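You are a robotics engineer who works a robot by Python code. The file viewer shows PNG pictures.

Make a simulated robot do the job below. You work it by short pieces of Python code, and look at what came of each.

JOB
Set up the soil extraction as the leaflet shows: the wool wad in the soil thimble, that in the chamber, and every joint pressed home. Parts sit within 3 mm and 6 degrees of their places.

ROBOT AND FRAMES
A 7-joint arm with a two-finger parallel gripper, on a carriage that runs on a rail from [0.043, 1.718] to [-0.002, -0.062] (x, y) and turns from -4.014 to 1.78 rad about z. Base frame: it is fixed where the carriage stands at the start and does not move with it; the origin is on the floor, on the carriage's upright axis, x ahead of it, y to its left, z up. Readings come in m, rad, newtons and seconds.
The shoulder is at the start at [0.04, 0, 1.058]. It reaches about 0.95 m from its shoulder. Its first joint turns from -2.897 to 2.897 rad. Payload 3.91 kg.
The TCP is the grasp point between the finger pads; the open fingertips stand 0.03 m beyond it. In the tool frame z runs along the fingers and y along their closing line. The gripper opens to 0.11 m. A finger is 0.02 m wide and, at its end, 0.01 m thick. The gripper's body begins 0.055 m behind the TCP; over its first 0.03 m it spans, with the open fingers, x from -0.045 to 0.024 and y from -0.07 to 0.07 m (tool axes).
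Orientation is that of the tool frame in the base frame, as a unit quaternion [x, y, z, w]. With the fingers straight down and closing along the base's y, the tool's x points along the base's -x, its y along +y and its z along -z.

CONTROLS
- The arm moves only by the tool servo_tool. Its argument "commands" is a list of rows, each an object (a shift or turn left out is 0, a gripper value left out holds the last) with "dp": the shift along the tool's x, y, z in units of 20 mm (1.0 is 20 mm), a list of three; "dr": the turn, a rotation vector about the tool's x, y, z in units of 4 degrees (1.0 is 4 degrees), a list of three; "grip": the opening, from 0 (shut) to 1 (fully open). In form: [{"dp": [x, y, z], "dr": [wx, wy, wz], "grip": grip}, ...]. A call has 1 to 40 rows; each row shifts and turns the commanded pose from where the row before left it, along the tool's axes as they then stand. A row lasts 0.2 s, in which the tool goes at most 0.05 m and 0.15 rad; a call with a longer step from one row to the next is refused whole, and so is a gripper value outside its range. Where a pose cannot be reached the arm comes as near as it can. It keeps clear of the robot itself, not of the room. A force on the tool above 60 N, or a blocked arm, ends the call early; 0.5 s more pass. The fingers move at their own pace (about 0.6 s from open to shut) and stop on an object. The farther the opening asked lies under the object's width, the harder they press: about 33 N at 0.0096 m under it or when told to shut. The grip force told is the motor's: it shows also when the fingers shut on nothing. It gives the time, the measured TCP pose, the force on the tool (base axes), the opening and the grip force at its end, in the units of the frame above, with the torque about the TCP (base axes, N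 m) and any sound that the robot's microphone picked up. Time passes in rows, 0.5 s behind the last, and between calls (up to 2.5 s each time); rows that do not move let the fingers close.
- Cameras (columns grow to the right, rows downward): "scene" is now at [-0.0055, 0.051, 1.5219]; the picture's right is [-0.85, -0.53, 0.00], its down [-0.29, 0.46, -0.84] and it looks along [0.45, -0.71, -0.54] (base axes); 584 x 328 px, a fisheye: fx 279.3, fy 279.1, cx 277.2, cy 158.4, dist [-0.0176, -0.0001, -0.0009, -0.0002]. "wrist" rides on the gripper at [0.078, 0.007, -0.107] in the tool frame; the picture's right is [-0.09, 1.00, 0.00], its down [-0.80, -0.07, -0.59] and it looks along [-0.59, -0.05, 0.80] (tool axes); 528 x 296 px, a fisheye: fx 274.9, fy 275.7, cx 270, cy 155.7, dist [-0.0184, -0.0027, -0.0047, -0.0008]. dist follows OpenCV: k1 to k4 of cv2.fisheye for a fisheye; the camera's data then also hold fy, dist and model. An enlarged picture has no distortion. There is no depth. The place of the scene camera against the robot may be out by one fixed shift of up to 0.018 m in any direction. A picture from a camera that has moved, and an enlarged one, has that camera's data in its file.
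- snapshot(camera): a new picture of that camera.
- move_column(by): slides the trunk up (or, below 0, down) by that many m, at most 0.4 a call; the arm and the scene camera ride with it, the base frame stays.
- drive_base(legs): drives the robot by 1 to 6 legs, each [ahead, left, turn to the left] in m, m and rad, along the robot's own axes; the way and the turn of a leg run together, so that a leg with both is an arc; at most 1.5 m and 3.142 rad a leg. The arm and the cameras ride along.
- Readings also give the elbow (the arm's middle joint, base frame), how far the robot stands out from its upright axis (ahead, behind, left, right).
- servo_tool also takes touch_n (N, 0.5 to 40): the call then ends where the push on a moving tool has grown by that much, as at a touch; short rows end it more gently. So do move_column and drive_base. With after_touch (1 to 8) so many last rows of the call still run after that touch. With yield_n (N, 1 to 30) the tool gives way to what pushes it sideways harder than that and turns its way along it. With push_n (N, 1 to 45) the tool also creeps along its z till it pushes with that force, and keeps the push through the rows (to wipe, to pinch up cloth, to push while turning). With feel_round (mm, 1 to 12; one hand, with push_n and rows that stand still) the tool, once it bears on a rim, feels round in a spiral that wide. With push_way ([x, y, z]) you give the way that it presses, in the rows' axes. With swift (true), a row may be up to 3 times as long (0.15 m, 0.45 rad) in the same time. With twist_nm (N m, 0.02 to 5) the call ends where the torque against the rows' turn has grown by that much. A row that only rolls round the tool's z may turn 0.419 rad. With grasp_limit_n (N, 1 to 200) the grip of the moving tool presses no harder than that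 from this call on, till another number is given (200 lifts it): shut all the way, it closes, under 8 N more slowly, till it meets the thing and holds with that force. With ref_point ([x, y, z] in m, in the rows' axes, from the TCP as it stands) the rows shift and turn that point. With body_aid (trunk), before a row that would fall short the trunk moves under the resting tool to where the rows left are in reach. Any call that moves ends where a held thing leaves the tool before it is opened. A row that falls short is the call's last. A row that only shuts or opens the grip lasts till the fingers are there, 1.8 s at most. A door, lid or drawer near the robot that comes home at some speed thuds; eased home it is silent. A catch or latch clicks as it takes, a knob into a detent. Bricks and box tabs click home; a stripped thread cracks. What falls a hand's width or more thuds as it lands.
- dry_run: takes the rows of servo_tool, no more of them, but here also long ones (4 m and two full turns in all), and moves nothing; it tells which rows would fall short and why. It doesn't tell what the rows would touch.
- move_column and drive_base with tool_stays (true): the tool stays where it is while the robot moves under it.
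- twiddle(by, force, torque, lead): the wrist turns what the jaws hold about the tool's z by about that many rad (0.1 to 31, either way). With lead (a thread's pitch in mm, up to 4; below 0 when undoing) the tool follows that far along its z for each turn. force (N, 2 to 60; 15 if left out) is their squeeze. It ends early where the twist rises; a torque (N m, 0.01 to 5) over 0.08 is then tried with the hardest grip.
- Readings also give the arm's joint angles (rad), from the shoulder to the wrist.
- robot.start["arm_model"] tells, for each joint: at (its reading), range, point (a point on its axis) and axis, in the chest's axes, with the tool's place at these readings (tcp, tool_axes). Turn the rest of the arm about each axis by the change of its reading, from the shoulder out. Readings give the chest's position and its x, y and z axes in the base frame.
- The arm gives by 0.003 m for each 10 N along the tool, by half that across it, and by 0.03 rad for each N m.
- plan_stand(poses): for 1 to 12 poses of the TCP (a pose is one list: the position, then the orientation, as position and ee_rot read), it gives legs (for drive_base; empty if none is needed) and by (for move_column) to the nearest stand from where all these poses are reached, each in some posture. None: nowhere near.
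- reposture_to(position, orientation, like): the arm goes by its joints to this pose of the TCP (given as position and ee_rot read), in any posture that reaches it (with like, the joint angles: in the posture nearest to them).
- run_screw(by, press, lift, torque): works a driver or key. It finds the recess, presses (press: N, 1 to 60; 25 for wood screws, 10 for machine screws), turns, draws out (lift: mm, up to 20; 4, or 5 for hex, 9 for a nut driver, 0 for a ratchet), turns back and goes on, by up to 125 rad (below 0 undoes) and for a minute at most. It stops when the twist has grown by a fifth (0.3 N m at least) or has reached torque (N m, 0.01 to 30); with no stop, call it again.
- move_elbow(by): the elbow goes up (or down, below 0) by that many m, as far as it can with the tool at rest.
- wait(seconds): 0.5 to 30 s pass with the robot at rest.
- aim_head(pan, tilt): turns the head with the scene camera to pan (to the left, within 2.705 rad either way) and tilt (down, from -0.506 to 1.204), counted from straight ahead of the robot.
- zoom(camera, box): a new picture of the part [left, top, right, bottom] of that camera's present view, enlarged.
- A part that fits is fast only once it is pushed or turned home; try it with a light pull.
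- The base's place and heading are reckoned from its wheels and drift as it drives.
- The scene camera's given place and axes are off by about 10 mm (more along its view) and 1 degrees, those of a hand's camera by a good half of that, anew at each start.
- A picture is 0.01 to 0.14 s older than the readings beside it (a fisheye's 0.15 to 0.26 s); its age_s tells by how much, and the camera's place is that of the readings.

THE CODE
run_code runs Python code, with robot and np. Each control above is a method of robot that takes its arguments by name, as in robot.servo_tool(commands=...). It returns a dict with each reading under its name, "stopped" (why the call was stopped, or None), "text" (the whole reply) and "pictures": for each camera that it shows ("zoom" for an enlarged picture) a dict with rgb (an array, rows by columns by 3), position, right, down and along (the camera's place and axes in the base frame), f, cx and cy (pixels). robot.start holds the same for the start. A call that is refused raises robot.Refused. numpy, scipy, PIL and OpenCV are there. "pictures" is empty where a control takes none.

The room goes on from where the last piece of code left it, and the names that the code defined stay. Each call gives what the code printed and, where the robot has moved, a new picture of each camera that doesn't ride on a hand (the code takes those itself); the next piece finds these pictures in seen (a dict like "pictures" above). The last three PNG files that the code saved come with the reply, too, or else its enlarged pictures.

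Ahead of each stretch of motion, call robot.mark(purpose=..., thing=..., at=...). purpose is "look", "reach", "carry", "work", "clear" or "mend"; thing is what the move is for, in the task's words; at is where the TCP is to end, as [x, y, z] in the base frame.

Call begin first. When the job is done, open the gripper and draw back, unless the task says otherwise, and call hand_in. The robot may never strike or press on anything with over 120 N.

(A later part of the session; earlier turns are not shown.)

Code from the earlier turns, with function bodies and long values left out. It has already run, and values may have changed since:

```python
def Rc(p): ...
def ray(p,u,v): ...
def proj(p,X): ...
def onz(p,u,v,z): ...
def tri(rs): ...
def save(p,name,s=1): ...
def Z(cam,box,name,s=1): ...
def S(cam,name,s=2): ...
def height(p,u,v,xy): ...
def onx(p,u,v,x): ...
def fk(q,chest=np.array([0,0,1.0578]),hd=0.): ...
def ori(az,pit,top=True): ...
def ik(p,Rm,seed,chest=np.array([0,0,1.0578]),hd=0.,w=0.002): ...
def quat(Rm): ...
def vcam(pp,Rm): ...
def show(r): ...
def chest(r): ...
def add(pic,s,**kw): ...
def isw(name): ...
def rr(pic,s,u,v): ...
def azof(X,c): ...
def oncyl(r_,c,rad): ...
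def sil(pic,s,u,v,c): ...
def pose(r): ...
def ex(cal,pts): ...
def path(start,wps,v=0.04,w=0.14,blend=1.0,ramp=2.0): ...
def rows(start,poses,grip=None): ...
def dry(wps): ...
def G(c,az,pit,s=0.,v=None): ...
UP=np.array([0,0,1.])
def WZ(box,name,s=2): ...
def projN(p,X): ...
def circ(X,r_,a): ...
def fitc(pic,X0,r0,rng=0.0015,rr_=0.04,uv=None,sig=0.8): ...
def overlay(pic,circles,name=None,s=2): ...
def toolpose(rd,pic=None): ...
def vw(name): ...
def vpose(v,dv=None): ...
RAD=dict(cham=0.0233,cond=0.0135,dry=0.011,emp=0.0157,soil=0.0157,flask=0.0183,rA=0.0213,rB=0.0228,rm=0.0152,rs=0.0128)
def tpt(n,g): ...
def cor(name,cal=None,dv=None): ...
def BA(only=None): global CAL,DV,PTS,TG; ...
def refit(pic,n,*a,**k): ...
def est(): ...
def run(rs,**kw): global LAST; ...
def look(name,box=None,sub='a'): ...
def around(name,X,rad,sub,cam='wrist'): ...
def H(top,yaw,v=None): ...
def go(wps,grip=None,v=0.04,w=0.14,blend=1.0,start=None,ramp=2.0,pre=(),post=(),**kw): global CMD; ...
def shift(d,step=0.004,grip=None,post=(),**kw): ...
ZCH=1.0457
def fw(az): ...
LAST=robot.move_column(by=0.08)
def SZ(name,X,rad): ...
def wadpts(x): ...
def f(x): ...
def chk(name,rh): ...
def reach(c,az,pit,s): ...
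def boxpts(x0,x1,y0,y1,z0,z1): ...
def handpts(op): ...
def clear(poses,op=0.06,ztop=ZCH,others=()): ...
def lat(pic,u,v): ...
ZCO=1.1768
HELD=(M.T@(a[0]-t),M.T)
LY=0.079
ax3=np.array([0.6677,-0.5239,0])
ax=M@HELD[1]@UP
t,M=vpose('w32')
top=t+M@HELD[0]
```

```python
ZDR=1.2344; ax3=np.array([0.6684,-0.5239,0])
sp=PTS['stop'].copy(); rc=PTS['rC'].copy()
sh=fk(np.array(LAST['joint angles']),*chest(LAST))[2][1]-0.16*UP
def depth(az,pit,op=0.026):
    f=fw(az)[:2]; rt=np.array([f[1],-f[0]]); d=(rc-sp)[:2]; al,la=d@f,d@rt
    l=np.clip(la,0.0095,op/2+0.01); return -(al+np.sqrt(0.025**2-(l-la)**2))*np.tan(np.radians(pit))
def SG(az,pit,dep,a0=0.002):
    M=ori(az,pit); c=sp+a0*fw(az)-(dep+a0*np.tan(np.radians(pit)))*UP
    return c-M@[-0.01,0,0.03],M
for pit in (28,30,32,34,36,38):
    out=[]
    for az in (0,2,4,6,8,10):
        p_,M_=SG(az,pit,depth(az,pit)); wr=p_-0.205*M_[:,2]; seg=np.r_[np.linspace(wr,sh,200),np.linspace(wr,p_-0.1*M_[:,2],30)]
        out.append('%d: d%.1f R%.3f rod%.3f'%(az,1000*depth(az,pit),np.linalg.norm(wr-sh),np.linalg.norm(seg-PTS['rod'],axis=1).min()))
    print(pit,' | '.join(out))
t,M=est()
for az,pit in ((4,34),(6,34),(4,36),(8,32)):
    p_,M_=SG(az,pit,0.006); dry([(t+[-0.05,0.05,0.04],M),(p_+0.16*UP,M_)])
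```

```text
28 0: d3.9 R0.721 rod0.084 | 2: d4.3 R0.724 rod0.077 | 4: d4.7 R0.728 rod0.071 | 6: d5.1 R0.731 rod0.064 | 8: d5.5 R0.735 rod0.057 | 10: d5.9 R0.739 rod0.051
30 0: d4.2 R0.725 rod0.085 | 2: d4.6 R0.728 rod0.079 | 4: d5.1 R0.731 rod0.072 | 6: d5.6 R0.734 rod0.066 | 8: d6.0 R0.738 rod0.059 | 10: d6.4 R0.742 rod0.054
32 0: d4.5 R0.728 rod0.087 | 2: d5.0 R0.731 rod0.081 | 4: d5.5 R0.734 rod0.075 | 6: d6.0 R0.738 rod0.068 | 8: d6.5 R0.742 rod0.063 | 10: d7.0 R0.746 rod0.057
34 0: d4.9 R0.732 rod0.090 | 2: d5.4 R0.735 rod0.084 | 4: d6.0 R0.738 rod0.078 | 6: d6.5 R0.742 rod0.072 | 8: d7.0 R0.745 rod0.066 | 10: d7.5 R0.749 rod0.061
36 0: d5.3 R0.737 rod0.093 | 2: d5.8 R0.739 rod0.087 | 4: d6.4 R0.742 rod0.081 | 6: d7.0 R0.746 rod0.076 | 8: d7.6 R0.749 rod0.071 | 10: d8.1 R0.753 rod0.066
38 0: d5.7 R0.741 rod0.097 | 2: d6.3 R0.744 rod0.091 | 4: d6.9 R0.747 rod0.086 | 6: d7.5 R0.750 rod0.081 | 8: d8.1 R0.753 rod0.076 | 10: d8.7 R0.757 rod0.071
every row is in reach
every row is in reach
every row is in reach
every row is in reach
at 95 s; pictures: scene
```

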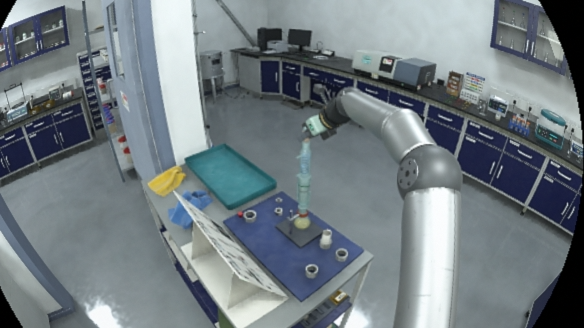

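```python
PTS['nip']=np.array([0.668,-0.495,1.14])
pS,MS=SG(4.5,34,0.0055)
t,M=est()
wps=[(t+[-0.04,0.003,0.058],M,0.028),(np.array([0.665,-0.41,1.25]),ori(-2,41)),(np.array([0.79,-0.38,1.11]),ori(0,36)),(pS+0.18*UP-0.006*fw(4.5),MS,0.03)]
ps=path((t,M),wps); clear(ps,op=0.048,ztop=ZDR,others=(('nip',0.01),))
print(robot.dry_run(commands=rows((t,M),ps))['text'])
_L=LAST; LAST=dict(_L); LAST['chest position']=list(np.array(_L['chest position'])-0.16*UP); LAST['joint angles']=[-0.15,1.4,0.5,0.5,0.3,0.4,1.9]
clear([(pS+0.02*UP-0.006*fw(4.5),MS),(pS,MS)],op=0.03,ztop=ZDR,others=(('nip',0.01),)); LAST=_L
```

```text
[0.26 0.81 0.45 0.97 0.23 0.81 2.31] 0.0 stack 0.000 rod 0.261 leaf 0.375 nip 0.046
[0.28 0.77 0.46 0.99 0.24 0.83 2.31] 0.0 stack 0.000 rod 0.278 leaf 0.383 nip 0.062
[0.3  0.72 0.47 1.02 0.25 0.85 2.31] 0.0 stack 0.000 rod 0.299 leaf 0.391 nip 0.084
[0.31 0.67 0.48 1.08 0.26 0.83 2.32] 0.0 stack 0.002 rod 0.309 leaf 0.382 nip 0.096
[0.28 0.63 0.49 1.18 0.27 0.74 2.34] 0.0 stack 0.000 rod 0.307 leaf 0.354 nip 0.092
[0.25 0.59 0.49 1.26 0.28 0.64 2.38] 0.0 stack 0.020 rod 0.301 leaf 0.323 nip 0.086
[0.2  0.59 0.49 1.31 0.28 0.56 2.4 ] 0.0 stack 0.046 rod 0.288 leaf 0.295 nip 0.081
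[0.16 0.65 0.49 1.3  0.27 0.49 2.4 ] 0.0 stack 0.044 rod 0.266 leaf 0.272 nip 0.075
[0.12 0.72 0.48 1.26 0.26 0.43 2.4 ] 0.0 stack 0.045 rod 0.244 leaf 0.253 nip 0.070
[0.08 0.8  0.48 1.21 0.25 0.39 2.39] 0.0 stack 0.051 rod 0.226 leaf 0.234 nip 0.052
[0.04 0.88 0.48 1.15 0.25 0.35 2.37] 0.0 stack 0.057 rod 0.212 leaf 0.215 nip 0.051
[0.01 0.97 0.49 1.07 0.24 0.33 2.35] 0.0 stack 0.063 rod 0.190 leaf 0.198 nip 0.051
[-0.01  1.05  0.5   0.98  0.23  0.34  2.33] 0.0 stack 0.066 rod 0.172 leaf 0.186 nip 0.058
[-0.04  1.14  0.51  0.88  0.22  0.37  2.29] 0.0 stack 0.062 rod 0.157 leaf 0.175 nip 0.051
[-0.07  1.24  0.52  0.74  0.21  0.41  2.26] 0.0 stack 0.057 rod 0.146 leaf 0.164 nip 0.044
[-0.1   1.32  0.52  0.6   0.21  0.46  2.25] 0.0 stack 0.055 rod 0.138 leaf 0.156 nip 0.042
[-0.12  1.36  0.52  0.54  0.21  0.48  2.24] 0.0 stack 0.055 rod 0.135 leaf 0.153 nip 0.042
every row is in reach
[-0.14  1.35  0.42  0.54  0.35  0.49  2.19] 0.0 stack 0.055 rod 0.023 leaf 0.080 nip 0.042
[-0.17  1.42  0.42  0.43  0.34  0.52  2.19] 0.0 stack 0.057 rod 0.017 leaf 0.064 nip 0.044
at 95 s; pictures: scene
```

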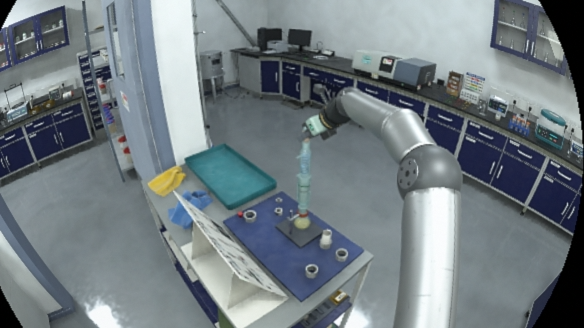

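```python
HELD=None
wps=[(t+[-0.042,0.0,0.07],M,0.028),(np.array([0.66,-0.42,1.275]),ori(-2,41)),(np.array([0.79,-0.38,1.115]),ori(0,36)),(pS+0.185*UP-0.006*fw(4.5),MS,0.03)]
robot.mark(purpose='clear',thing='drying tube',at=wps[0][0].tolist())
run([{'grip':0.05/0.11}])
robot.mark(purpose='reach',thing='red stopper',at=pS.tolist())
go(wps,grip=lambda i,n:0.03 if i==9 else None)
```

```text
t 95.6 stop None p [0.6601, -0.523, 1.2108] F [0.5, -0.1, -0.3] T [-0.04, 0.03, 0.01] open 0.0496 0.0 q [0.25, 0.817, 0.452, 0.962, 0.225, 0.806, 2.311] chest [-0.0011, -0.0556, 1.1365]
   > mean force: [-0.32, -0.46, -0.3]
   > joints allow a turn about the tool's z of: [0.873, -5.76]
t 99.7 stop None p [0.8584, -0.3824, 1.0156] F [1.0, 0.1, 0.0] T [-0.01, -0.03, 0.01] open 0.032 0.0 q [-0.115, 1.333, 0.508, 0.579, 0.229, 0.473, 2.238] chest [-0.001, -0.0555, 1.1371]
   > joints allow a turn about the tool's z of: [0.873, -5.76]
   rows 18 err [-0.002   0.0022  0.0003] [0.06 0.22 0.05]
at 100 s; pictures: scene
```

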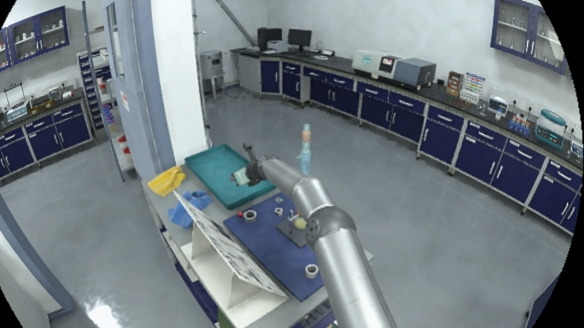

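```python
look('w33'); around('w33',sp+[-0.015,-0.012,0],0.05,'st')
LAST=robot.move_column(by=-0.16); show(LAST)
look('w34'); around('w34',sp+[-0.015,-0.012,0],0.055,'st')
for v in ('w33','w34'):
    print(fitc(v+'_st',sp,0.0009,rng=0.004,rr_=0.1),fitc(v+'_st',rc,0.0249,rng=0.004,rr_=0.02))
SZ('s34',[0.74,-0.42,0.88],0.15)
```

```text
t 102.1 stop None p [0.8577, -0.382, 0.8571] F [-0.4, 0.0, 0.3] T [0.0, -0.05, 0.02] open 0.032 0.1 q [-0.106, 1.335, 0.548, 0.581, 0.166, 0.469, 2.267] chest [-0.0011, -0.0555, 0.9782]
(array([ 0.8842, -0.383 ,  0.8117]), np.float64(0.001437859838607676), np.float64(9.133090262452919)) (array([ 0.8519, -0.4091,  0.8118]), np.float64(0.024582753120879666), np.float64(3.717298481952723))
(array([ 0.8834, -0.3824,  0.8117]), np.float64(0.0014236495030947168), np.float64(9.286741443506768)) (array([ 0.8508, -0.4088,  0.8118]), np.float64(0.025069881480736318), np.float64(5.98802822487366))
at 102 s; pictures: scene, w34.png, w34_st.png, s34_a.png
```

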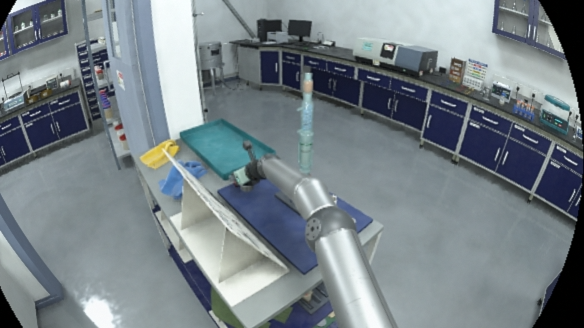

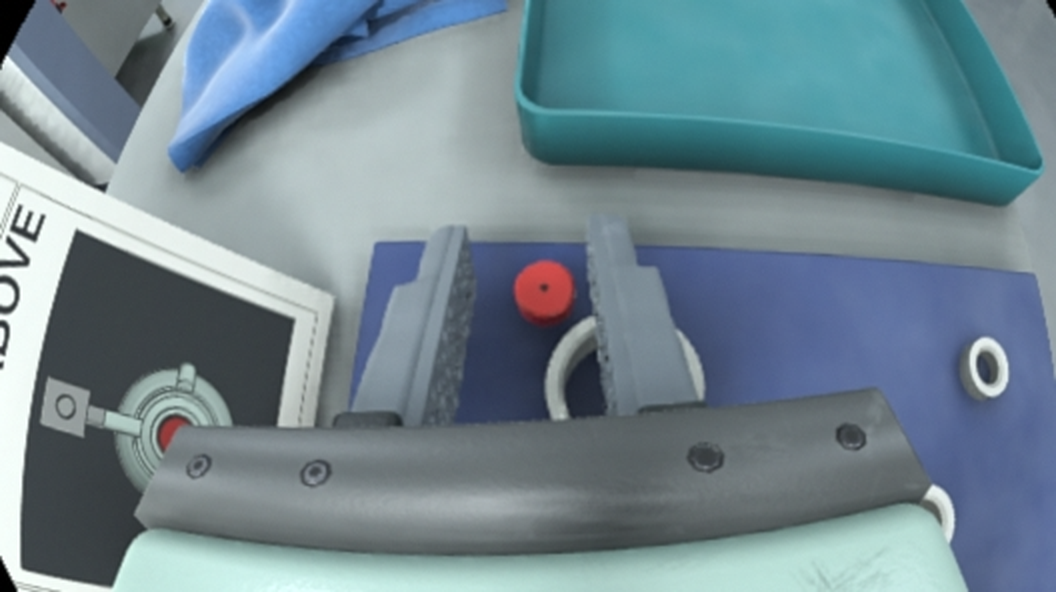

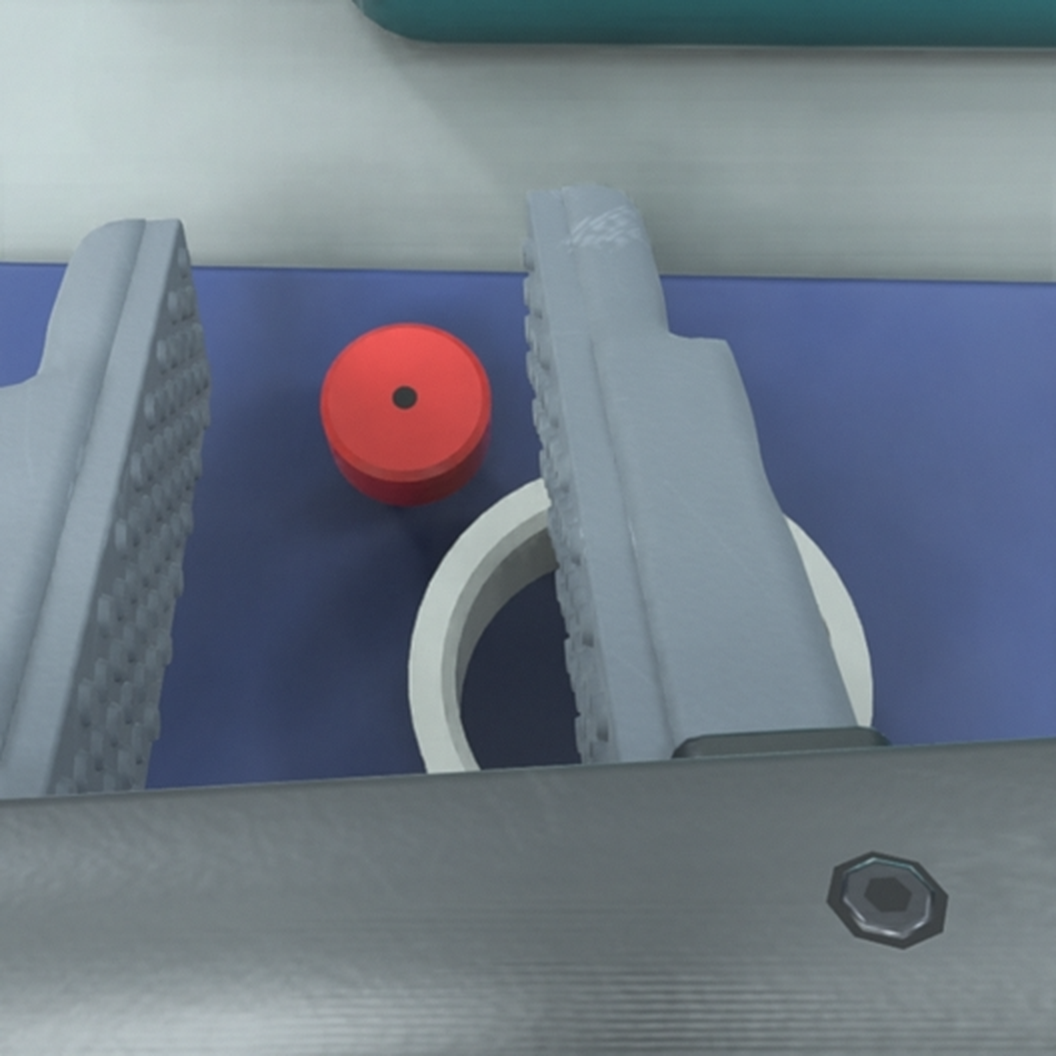

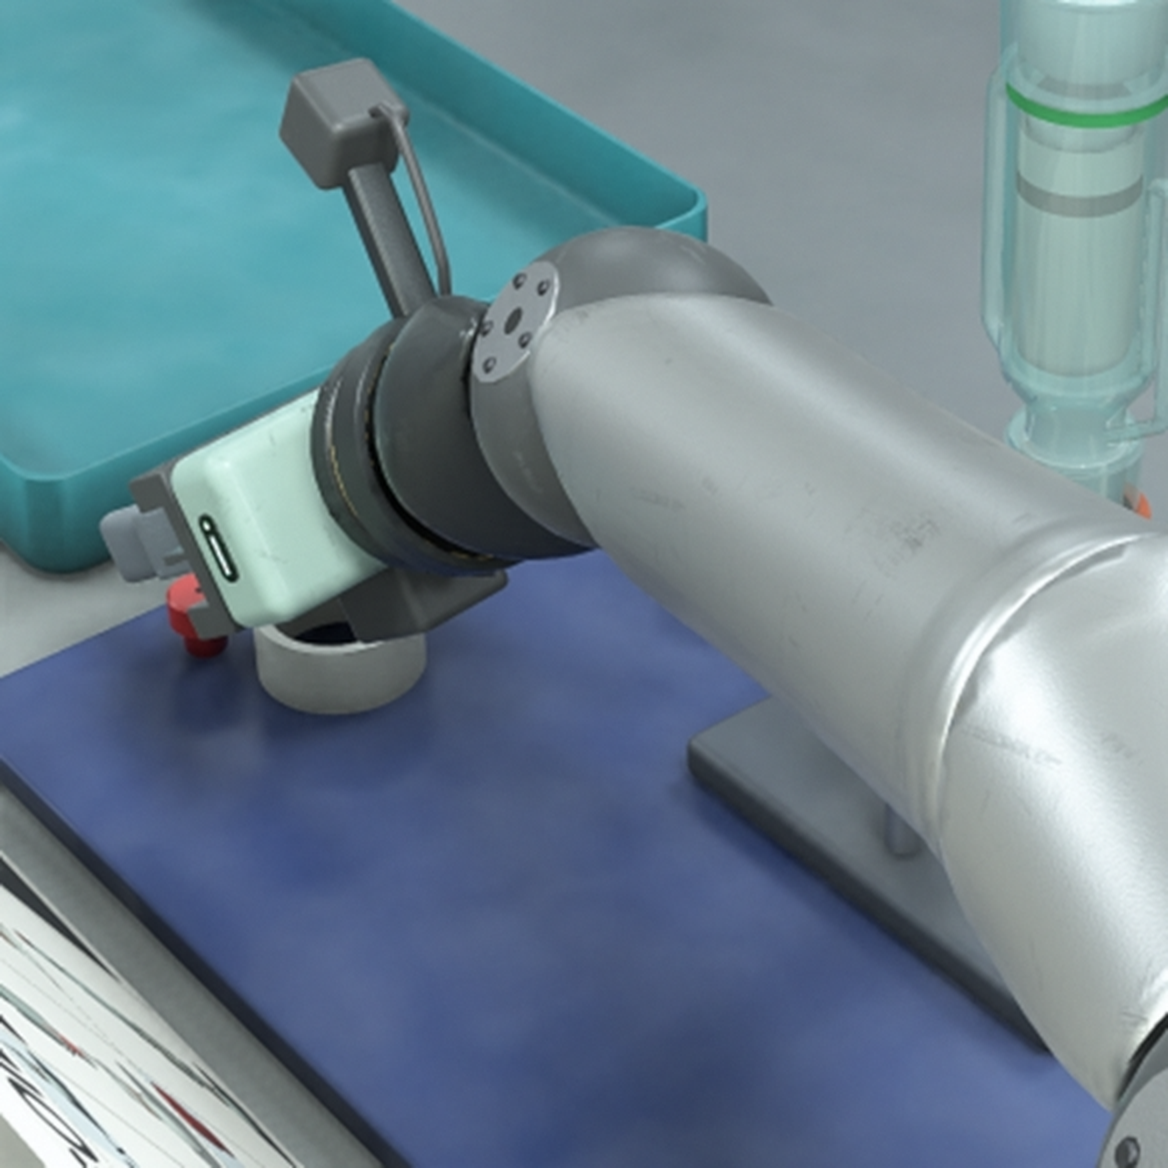

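```python
sp=np.array([0.8835,-0.3826,0.8117])
print(fitc('w34_st',sp-0.0013*UP,0.0098,rng=0.001,rr_=0.03))
pS,MS=SG(4.5,34,0.0052,a0=0.003)
go([(pS+0.012*UP,MS),(pS,MS,0.004)],v=0.005,ramp=1,start=vpose('w34'),grip=lambda i,n:0.027 if i==0 else None,post=[{}],touch_n=2.5)
look('w35'); around('w35',sp,0.035,'st'); a=fitc('w35_st',sp,0.00143,rng=0.003,rr_=0.05); t,M=vpose('w35')
corner=t+M@[-0.01,0,0.03]; print(a,fitc('w35_st',a[0]-0.0013*UP,0.0098,rng=0.001,rr_=0.03),'in tool',M.T@(a[0]-t),'corner-top',corner-a[0])
```

```text
(array([ 0.8834, -0.3824,  0.8104]), np.float64(0.010103243475521467), np.float64(7.621209881576055))
t 104.5 stop stopped in row 9: the force on the tool changed by as much as was asked; the commanded pose now lies on the row's line, as far along as the tool got p [0.8674, -0.3835, 0.8293] F [0.7, -0.3, 1.6] T [0.01, 0.01, 0.0] open 0.0267 0.1 q [-0.155, 1.447, 0.539, 0.401, 0.168, 0.531, 2.257] chest [-0.0011, -0.0555, 0.9782]
   > joints allow a turn about the tool's z of: [0.873, -5.585]
   > stopped in row 9: the force on the tool changed by as much as was asked; the commanded pose now lies on the row's line, as far along as the tool got
   rows 9 err [0.0002 0.0004 0.0004] [0.01 0.07 0.01]
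(array([ 0.884 , -0.3823,  0.8117]), np.float64(0.0014802094498791247), np.float64(7.664493218686792)) (array([ 0.8841, -0.3823,  0.8104]), np.float64(0.010151830517172345), np.float64(6.003009780555637)) in tool [-0.0056 -0.0002  0.0237] corner-top [ 0.0027  0.     -0.0072]
at 104 s; pictures: scene, w35.png, w35_st.png
```

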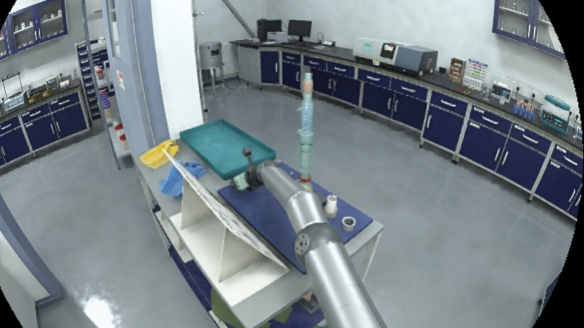

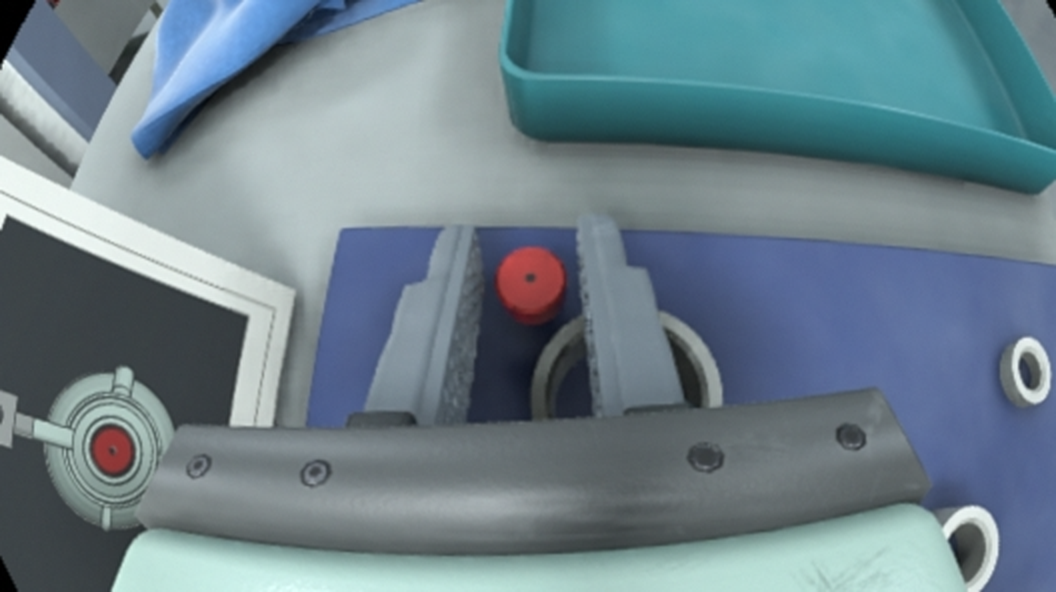

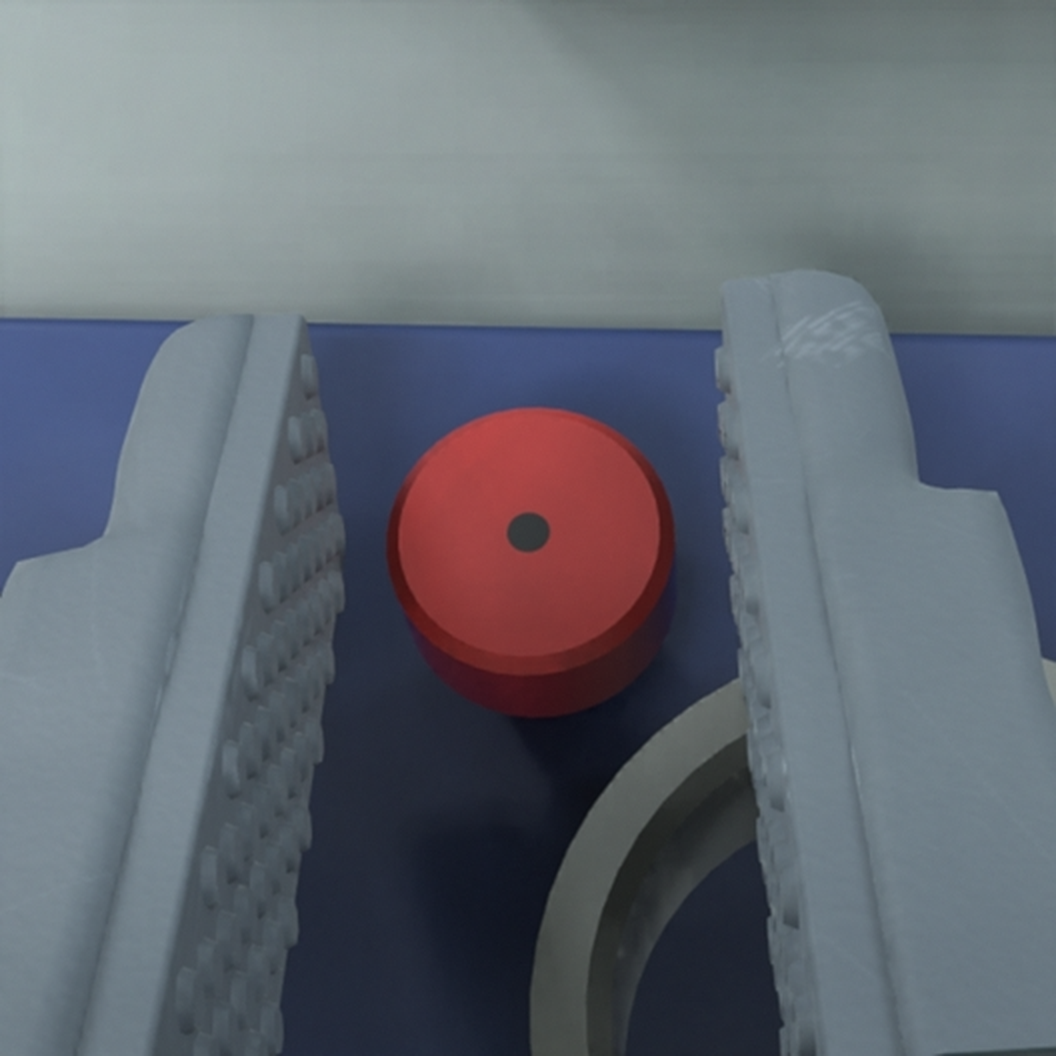

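```python
run([{'grip':0.0}],grasp_limit_n=16)
look('w36'); around('w36',sp,0.035,'st'); a=fitc('w36_st',sp,0.00146,rng=0.003,rr_=0.05); t,M=vpose('w36')
print(a,fitc('w36_st',a[0],0.0092,rng=0.001,rr_=0.03),fitc('w35_st',a[0],0.0092,rng=0.001,rr_=0.03),'in tool',M.T@(a[0]-t))
```

```text
t 105.2 stop None p [0.8674, -0.3835, 0.8291] F [0.9, -0.7, 0.6] T [-0.01, 0.0, 0.0] open 0.0187 14.8 q [-0.155, 1.447, 0.539, 0.401, 0.168, 0.531, 2.255] chest [-0.0011, -0.0555, 0.9782]
   > mean force: [0.12, -0.12, 0.21]
   > joints allow a turn about the tool's z of: [0.873, -5.585]
(array([ 0.8842, -0.3824,  0.8117]), np.float64(0.0014804875434310338), np.float64(7.543033833357169)) (array([ 0.8844, -0.3827,  0.8117]), np.float64(0.009433067101062391), np.float64(5.785093269805854)) (array([ 0.8843, -0.3823,  0.8117]), np.float64(0.009292409754258393), np.float64(5.839939817204358)) in tool [-0.0054 -0.0002  0.0238]
at 105 s; pictures: scene, w36.png, w36_st.png
```

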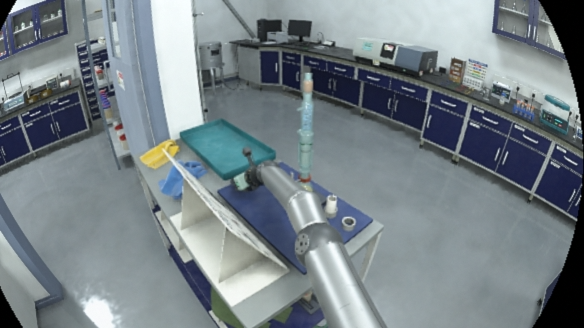

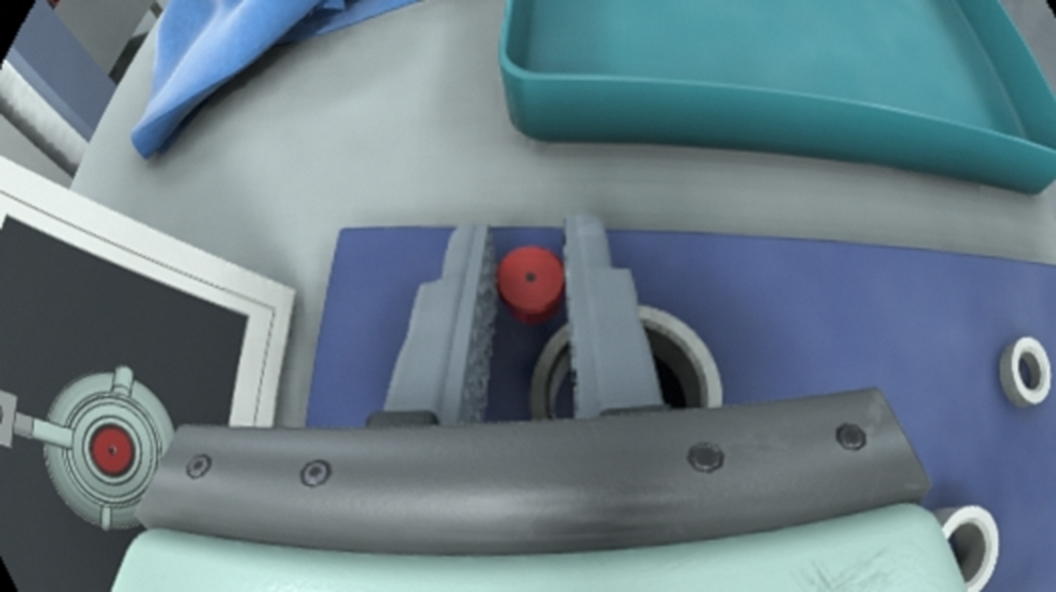

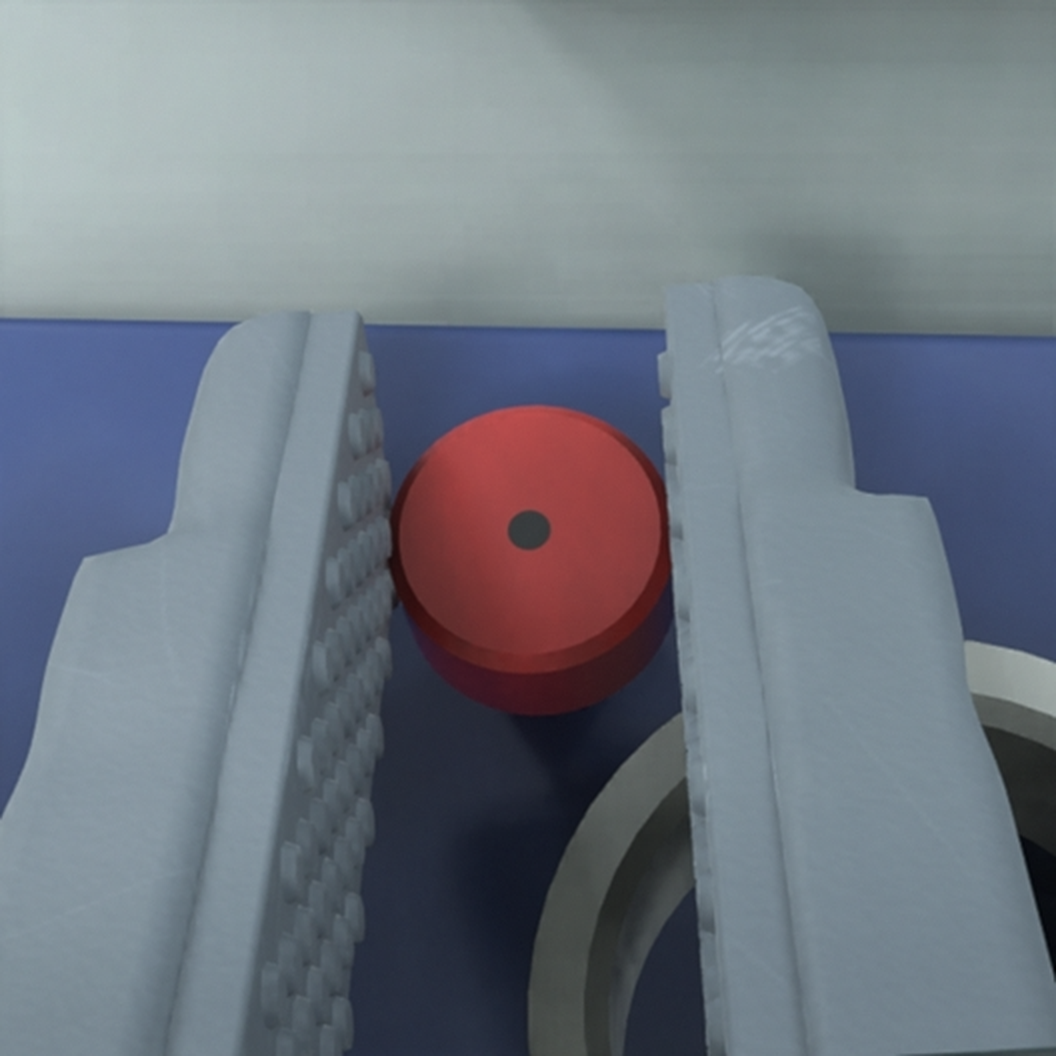

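```python
HELD=(M.T@(a[0]-t),M.T); LS=0.023
robot.mark(purpose='carry',thing='red stopper',at=H(ax3+UP*(ZDR+0.012),0)[0].tolist())
LAST=robot.move_column(by=0.16); show(LAST)
look('w37'); t,M=vpose('w37'); top=t+M@HELD[0]; around('w37',top,0.035,'st'); print(top,fitc('w37_st',top,0.00146,rng=0.002,rr_=0.05))
wps=[H([0.78,-0.385,1.19],-4),H([0.70,-0.45,ZDR+LS+0.022],-2),H(ax3+UP*(ZDR+LS+0.02),0,0.025),H(ax3+UP*(ZDR+LS+0.006),0,0.008)]
ps=path(est(),wps); clear(ps,op=0.019,ztop=ZDR,others=(('nip',0.01),))
print(robot.dry_run(commands=rows(est(),ps+[H(ax3+UP*(ZDR+0.005),0)]))['text'])
```

```text
t 107.6 stop None p [0.8669, -0.384, 0.9892] F [0.0, -0.1, 0.5] T [0.04, 0.01, 0.03] open 0.0187 15.1 q [-0.154, 1.445, 0.541, 0.405, 0.166, 0.529, 2.255] chest [-0.0008, -0.0554, 1.1365]
[ 0.8843 -0.3821  0.9711] (array([ 0.8843, -0.3821,  0.9711]), np.float64(0.0014847463388493068), np.float64(7.51751235005956))
[-0.13  1.39  0.55  0.5   0.17  0.49  2.25] 0.0 stack 0.057 rod 0.128 leaf 0.153 nip 0.044
[-0.08  1.28  0.55  0.68  0.18  0.43  2.26] 0.0 stack 0.056 rod 0.142 leaf 0.166 nip 0.043
[-0.03  1.17  0.55  0.82  0.19  0.39  2.29] 0.0 stack 0.057 rod 0.161 leaf 0.183 nip 0.048
[-0.    1.07  0.54  0.93  0.2   0.38  2.32] 0.0 stack 0.060 rod 0.184 leaf 0.200 nip 0.057
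[0.03 0.98 0.54 1.01 0.21 0.38 2.34] 0.0 stack 0.060 rod 0.211 leaf 0.217 nip 0.056
[0.05 0.9  0.53 1.06 0.22 0.4  2.37] 0.0 stack 0.055 rod 0.241 leaf 0.235 nip 0.071
[0.08 0.82 0.53 1.11 0.23 0.43 2.39] 0.0 stack 0.052 rod 0.272 leaf 0.256 nip 0.086
[0.13 0.77 0.55 1.12 0.24 0.48 2.38] 0.0 stack 0.042 rod 0.291 leaf 0.284 nip 0.101
[0.19 0.73 0.58 1.12 0.26 0.54 2.35] 0.0 stack 0.035 rod 0.308 leaf 0.314 nip 0.117
[0.25 0.71 0.61 1.11 0.27 0.61 2.32] 0.0 stack 0.053 rod 0.328 leaf 0.345 nip 0.123
[0.3  0.7  0.63 1.08 0.29 0.68 2.29] 0.0 stack 0.046 rod 0.343 leaf 0.371 nip 0.131
[0.33 0.72 0.64 1.03 0.29 0.73 2.25] 0.0 stack 0.038 rod 0.346 leaf 0.390 nip 0.132
[0.36 0.75 0.65 0.98 0.29 0.78 2.22] 0.0 stack 0.036 rod 0.346 leaf 0.407 nip 0.131
[0.37 0.78 0.65 0.93 0.29 0.82 2.19] 0.0 stack 0.035 rod 0.344 leaf 0.421 nip 0.129
[0.38 0.8  0.65 0.92 0.3  0.83 2.18] 0.0 stack 0.029 rod 0.339 leaf 0.422 nip 0.124
[0.39 0.8  0.66 0.93 0.3  0.82 2.17] 0.0 stack 0.024 rod 0.334 leaf 0.421 nip 0.118
[0.39 0.8  0.66 0.94 0.3  0.81 2.17] 0.0 stack 0.022 rod 0.332 leaf 0.420 nip 0.116
every row is in reach
at 108 s; pictures: scene, w37.png, w37_st.png
```

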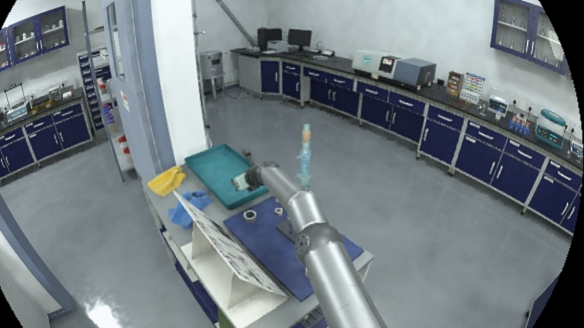

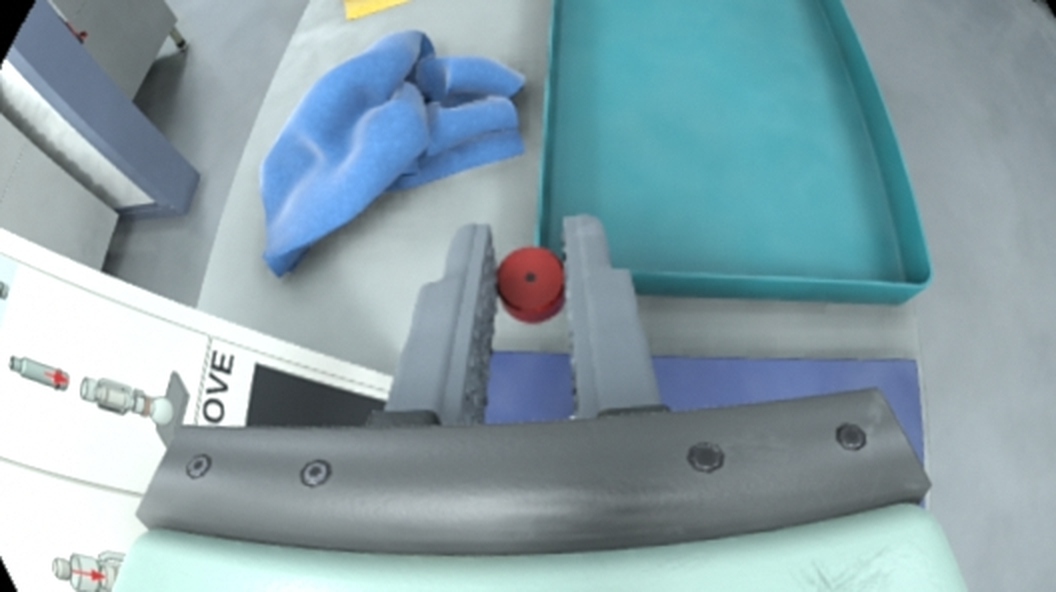

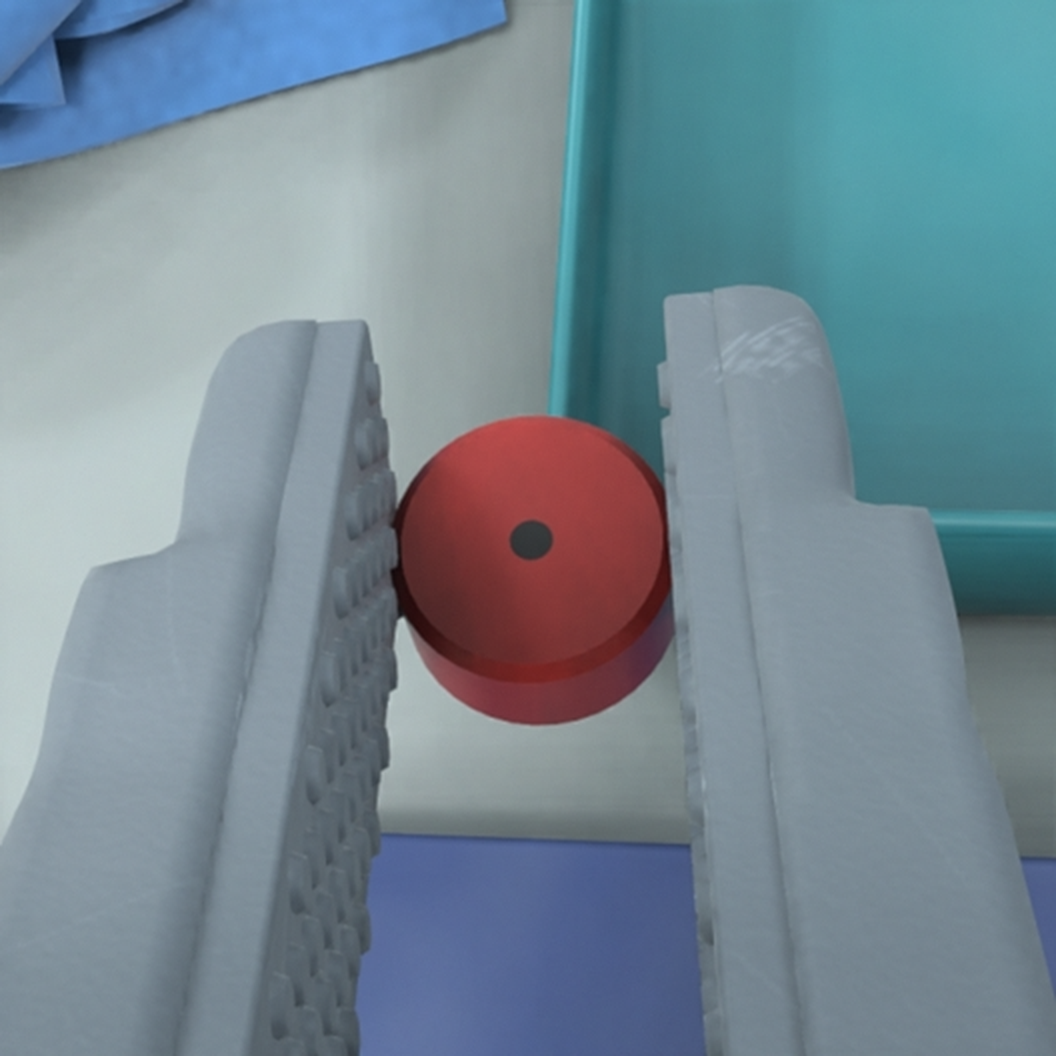

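```python
go(wps,post=[{}])
def chk2(v):
    look(v); t,M=vpose(v); top=t+M@HELD[0]; ax=M@HELD[1]@UP; around(v,top-0.015*UP,0.035,'st')
    h=fitc(v+'_st',top,0.00146,rng=0.002,rr_=0.05); b=fitc(v+'_st',ax3+ZDR*UP,0.0111,rng=0.003,rr_=0.005); print(top,ax,h,b,'rel',h[0]-b[0])
    overlay(v+'_st',[b[:2],(ax3+ZDR*UP,0.0111)],'ov')
chk2('w38'); SZ('s38',ax3+1.23*UP,0.05)
```

```text
t 111.5 stop None p [0.6517, -0.5274, 1.2806] F [0.3, -0.2, 0.4] T [0.0, 0.03, 0.0] open 0.0187 14.6 q [0.379, 0.801, 0.635, 0.934, 0.328, 0.82, 2.15] chest [-0.0007, -0.0554, 1.1368]
   > joints allow a turn about the tool's z of: [1.047, -5.76]
   rows 18 err [ 0.0005 -0.0011 -0.0007] [ 0.11 -0.1   0.2 ]
[ 0.6692 -0.5249  1.2629] [-0.0016 -0.0015  1.    ] (array([ 0.6692, -0.5249,  1.2629]), np.float64(0.0014900592056304746), np.float64(7.4982267536809735)) (array([ 0.6682, -0.5238,  1.2344]), np.float64(0.011065060478939251), np.float64(4.771826589118803)) rel [ 0.001  -0.0011  0.0285]
at 112 s; pictures: scene, w38_st.png, ov.png, s38_a.png
```

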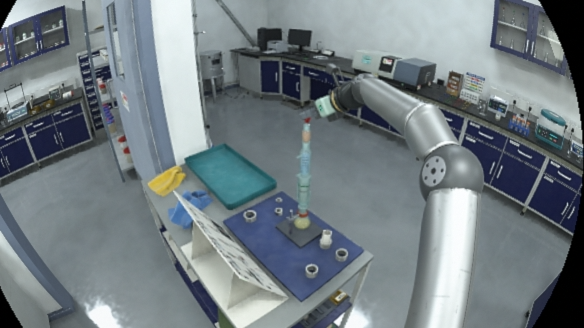

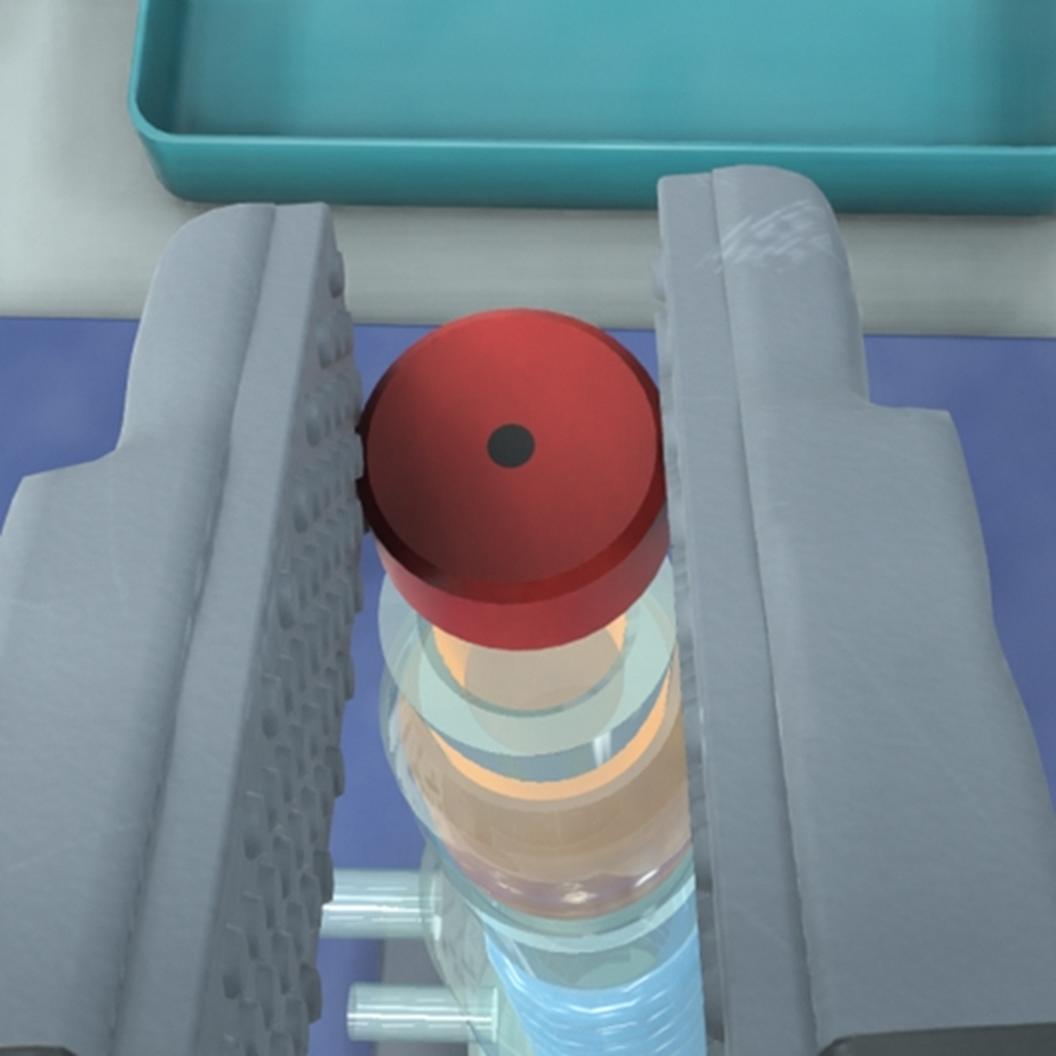

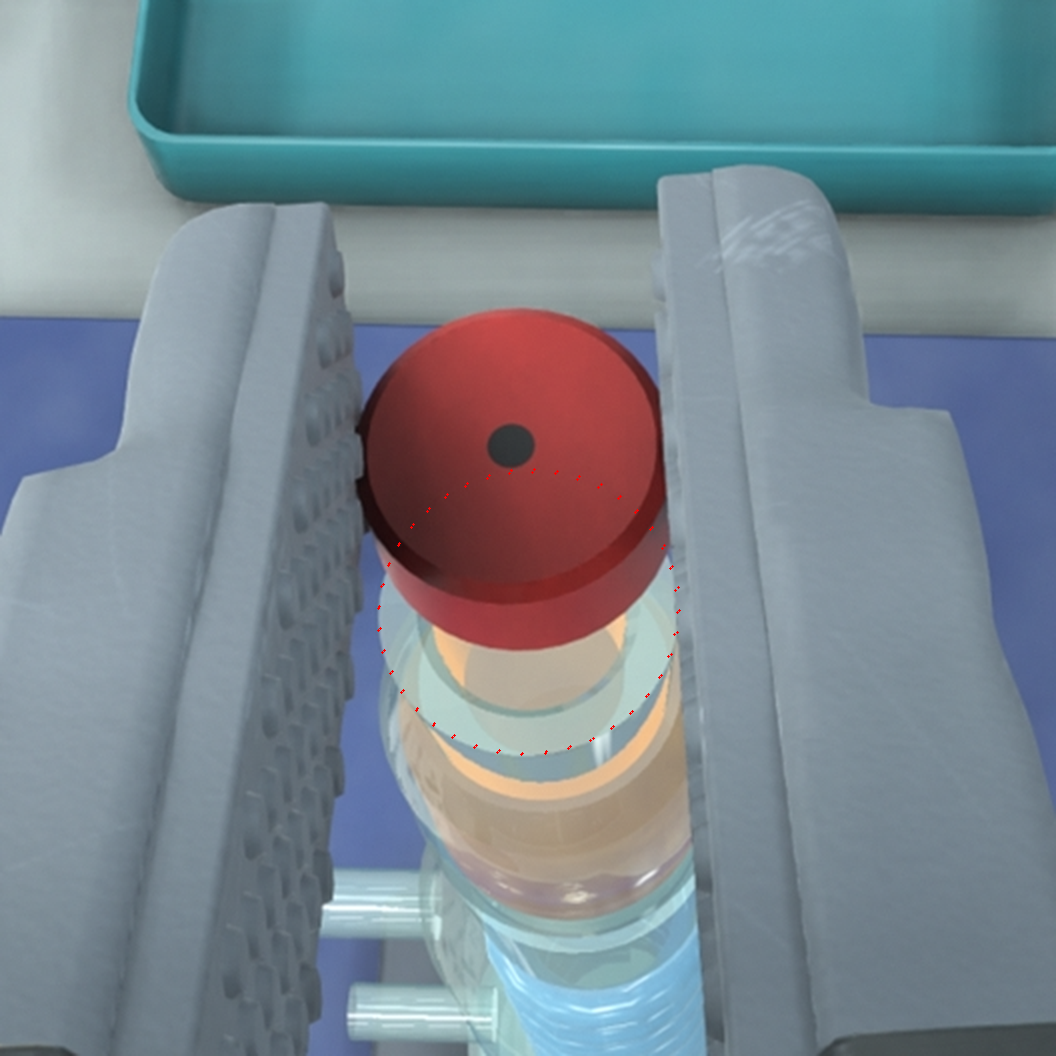

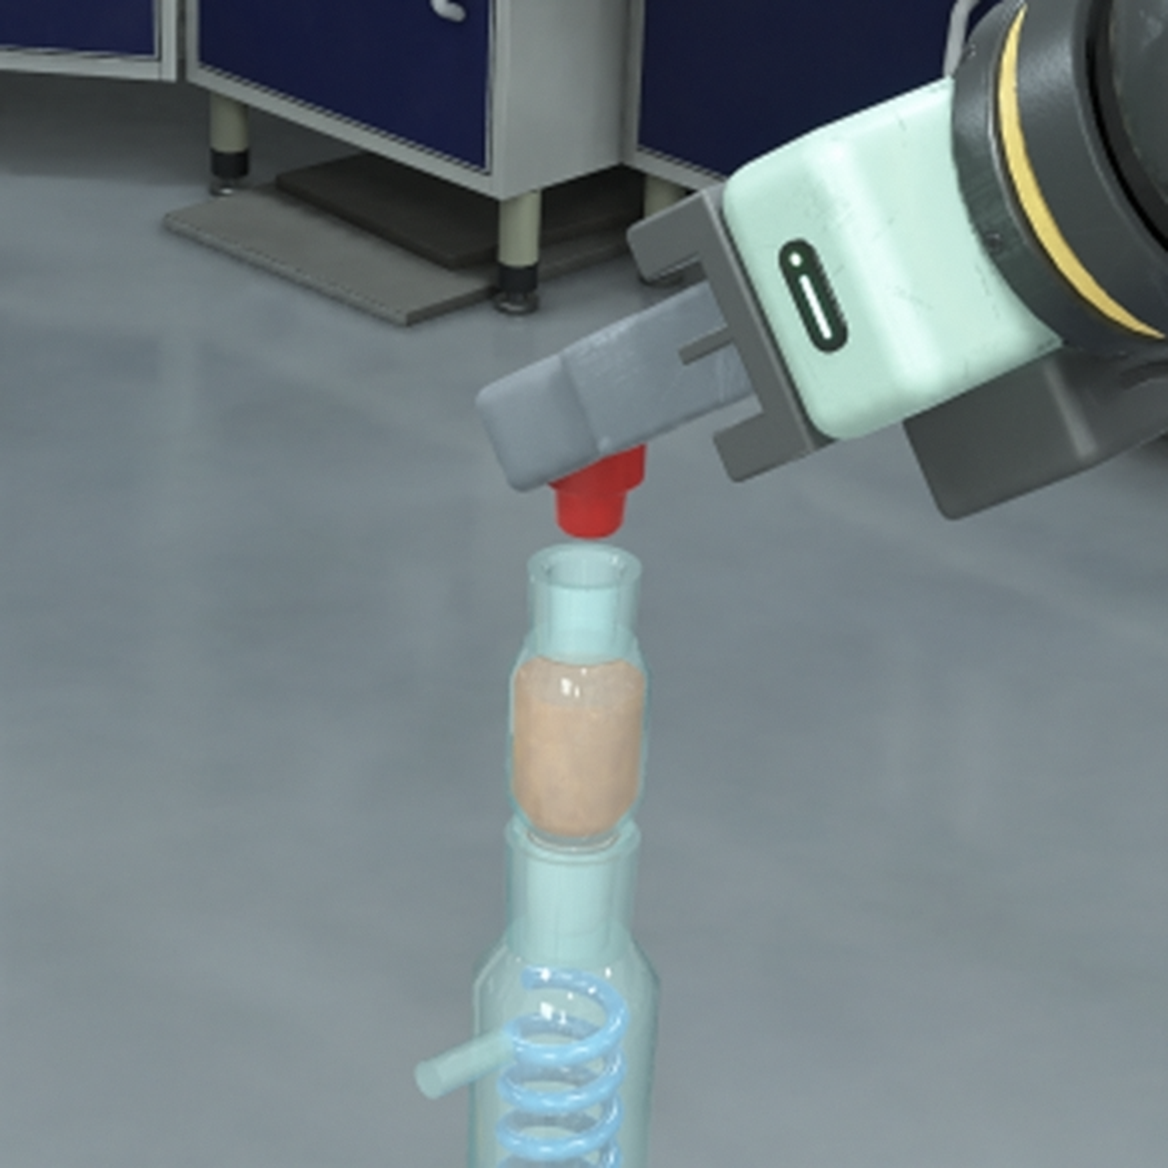

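```python
t,M=vpose('w38')
go([(t+[-0.0004,0.001,-0.005],M),(t+[-0.0004,0.001,-0.023],M)],v=0.003,ramp=1,start=(t,M),touch_n=6)
t,M=est(); print(t+M@HELD[0]); SZ('s39',ax3+1.23*UP,0.05)
```

```text
t 113.9 stop stopped in row 9: the force on the tool changed by as much as was asked; the commanded pose now lies on the row's line, as far along as the tool got p [0.6514, -0.5245, 1.2629] F [0.6, -0.7, 0.0] T [0.01, 0.01, -0.03] open 0.019 15.4 q [0.4, 0.799, 0.649, 0.997, 0.347, 0.768, 2.112] chest [-0.0007, -0.0554, 1.1367]
   > joints allow a turn about the tool's z of: [1.047, -5.76]
   > heard: snap
   > stopped in row 9: the force on the tool changed by as much as was asked; the commanded pose now lies on the row's line, as far along as the tool got
   rows 9 err [-0.0005  0.0013  0.0056] [-0.11 -0.34 -0.16]
[ 0.6684 -0.5227  1.2456]
at 114 s; pictures: scene, s39_a.png
```

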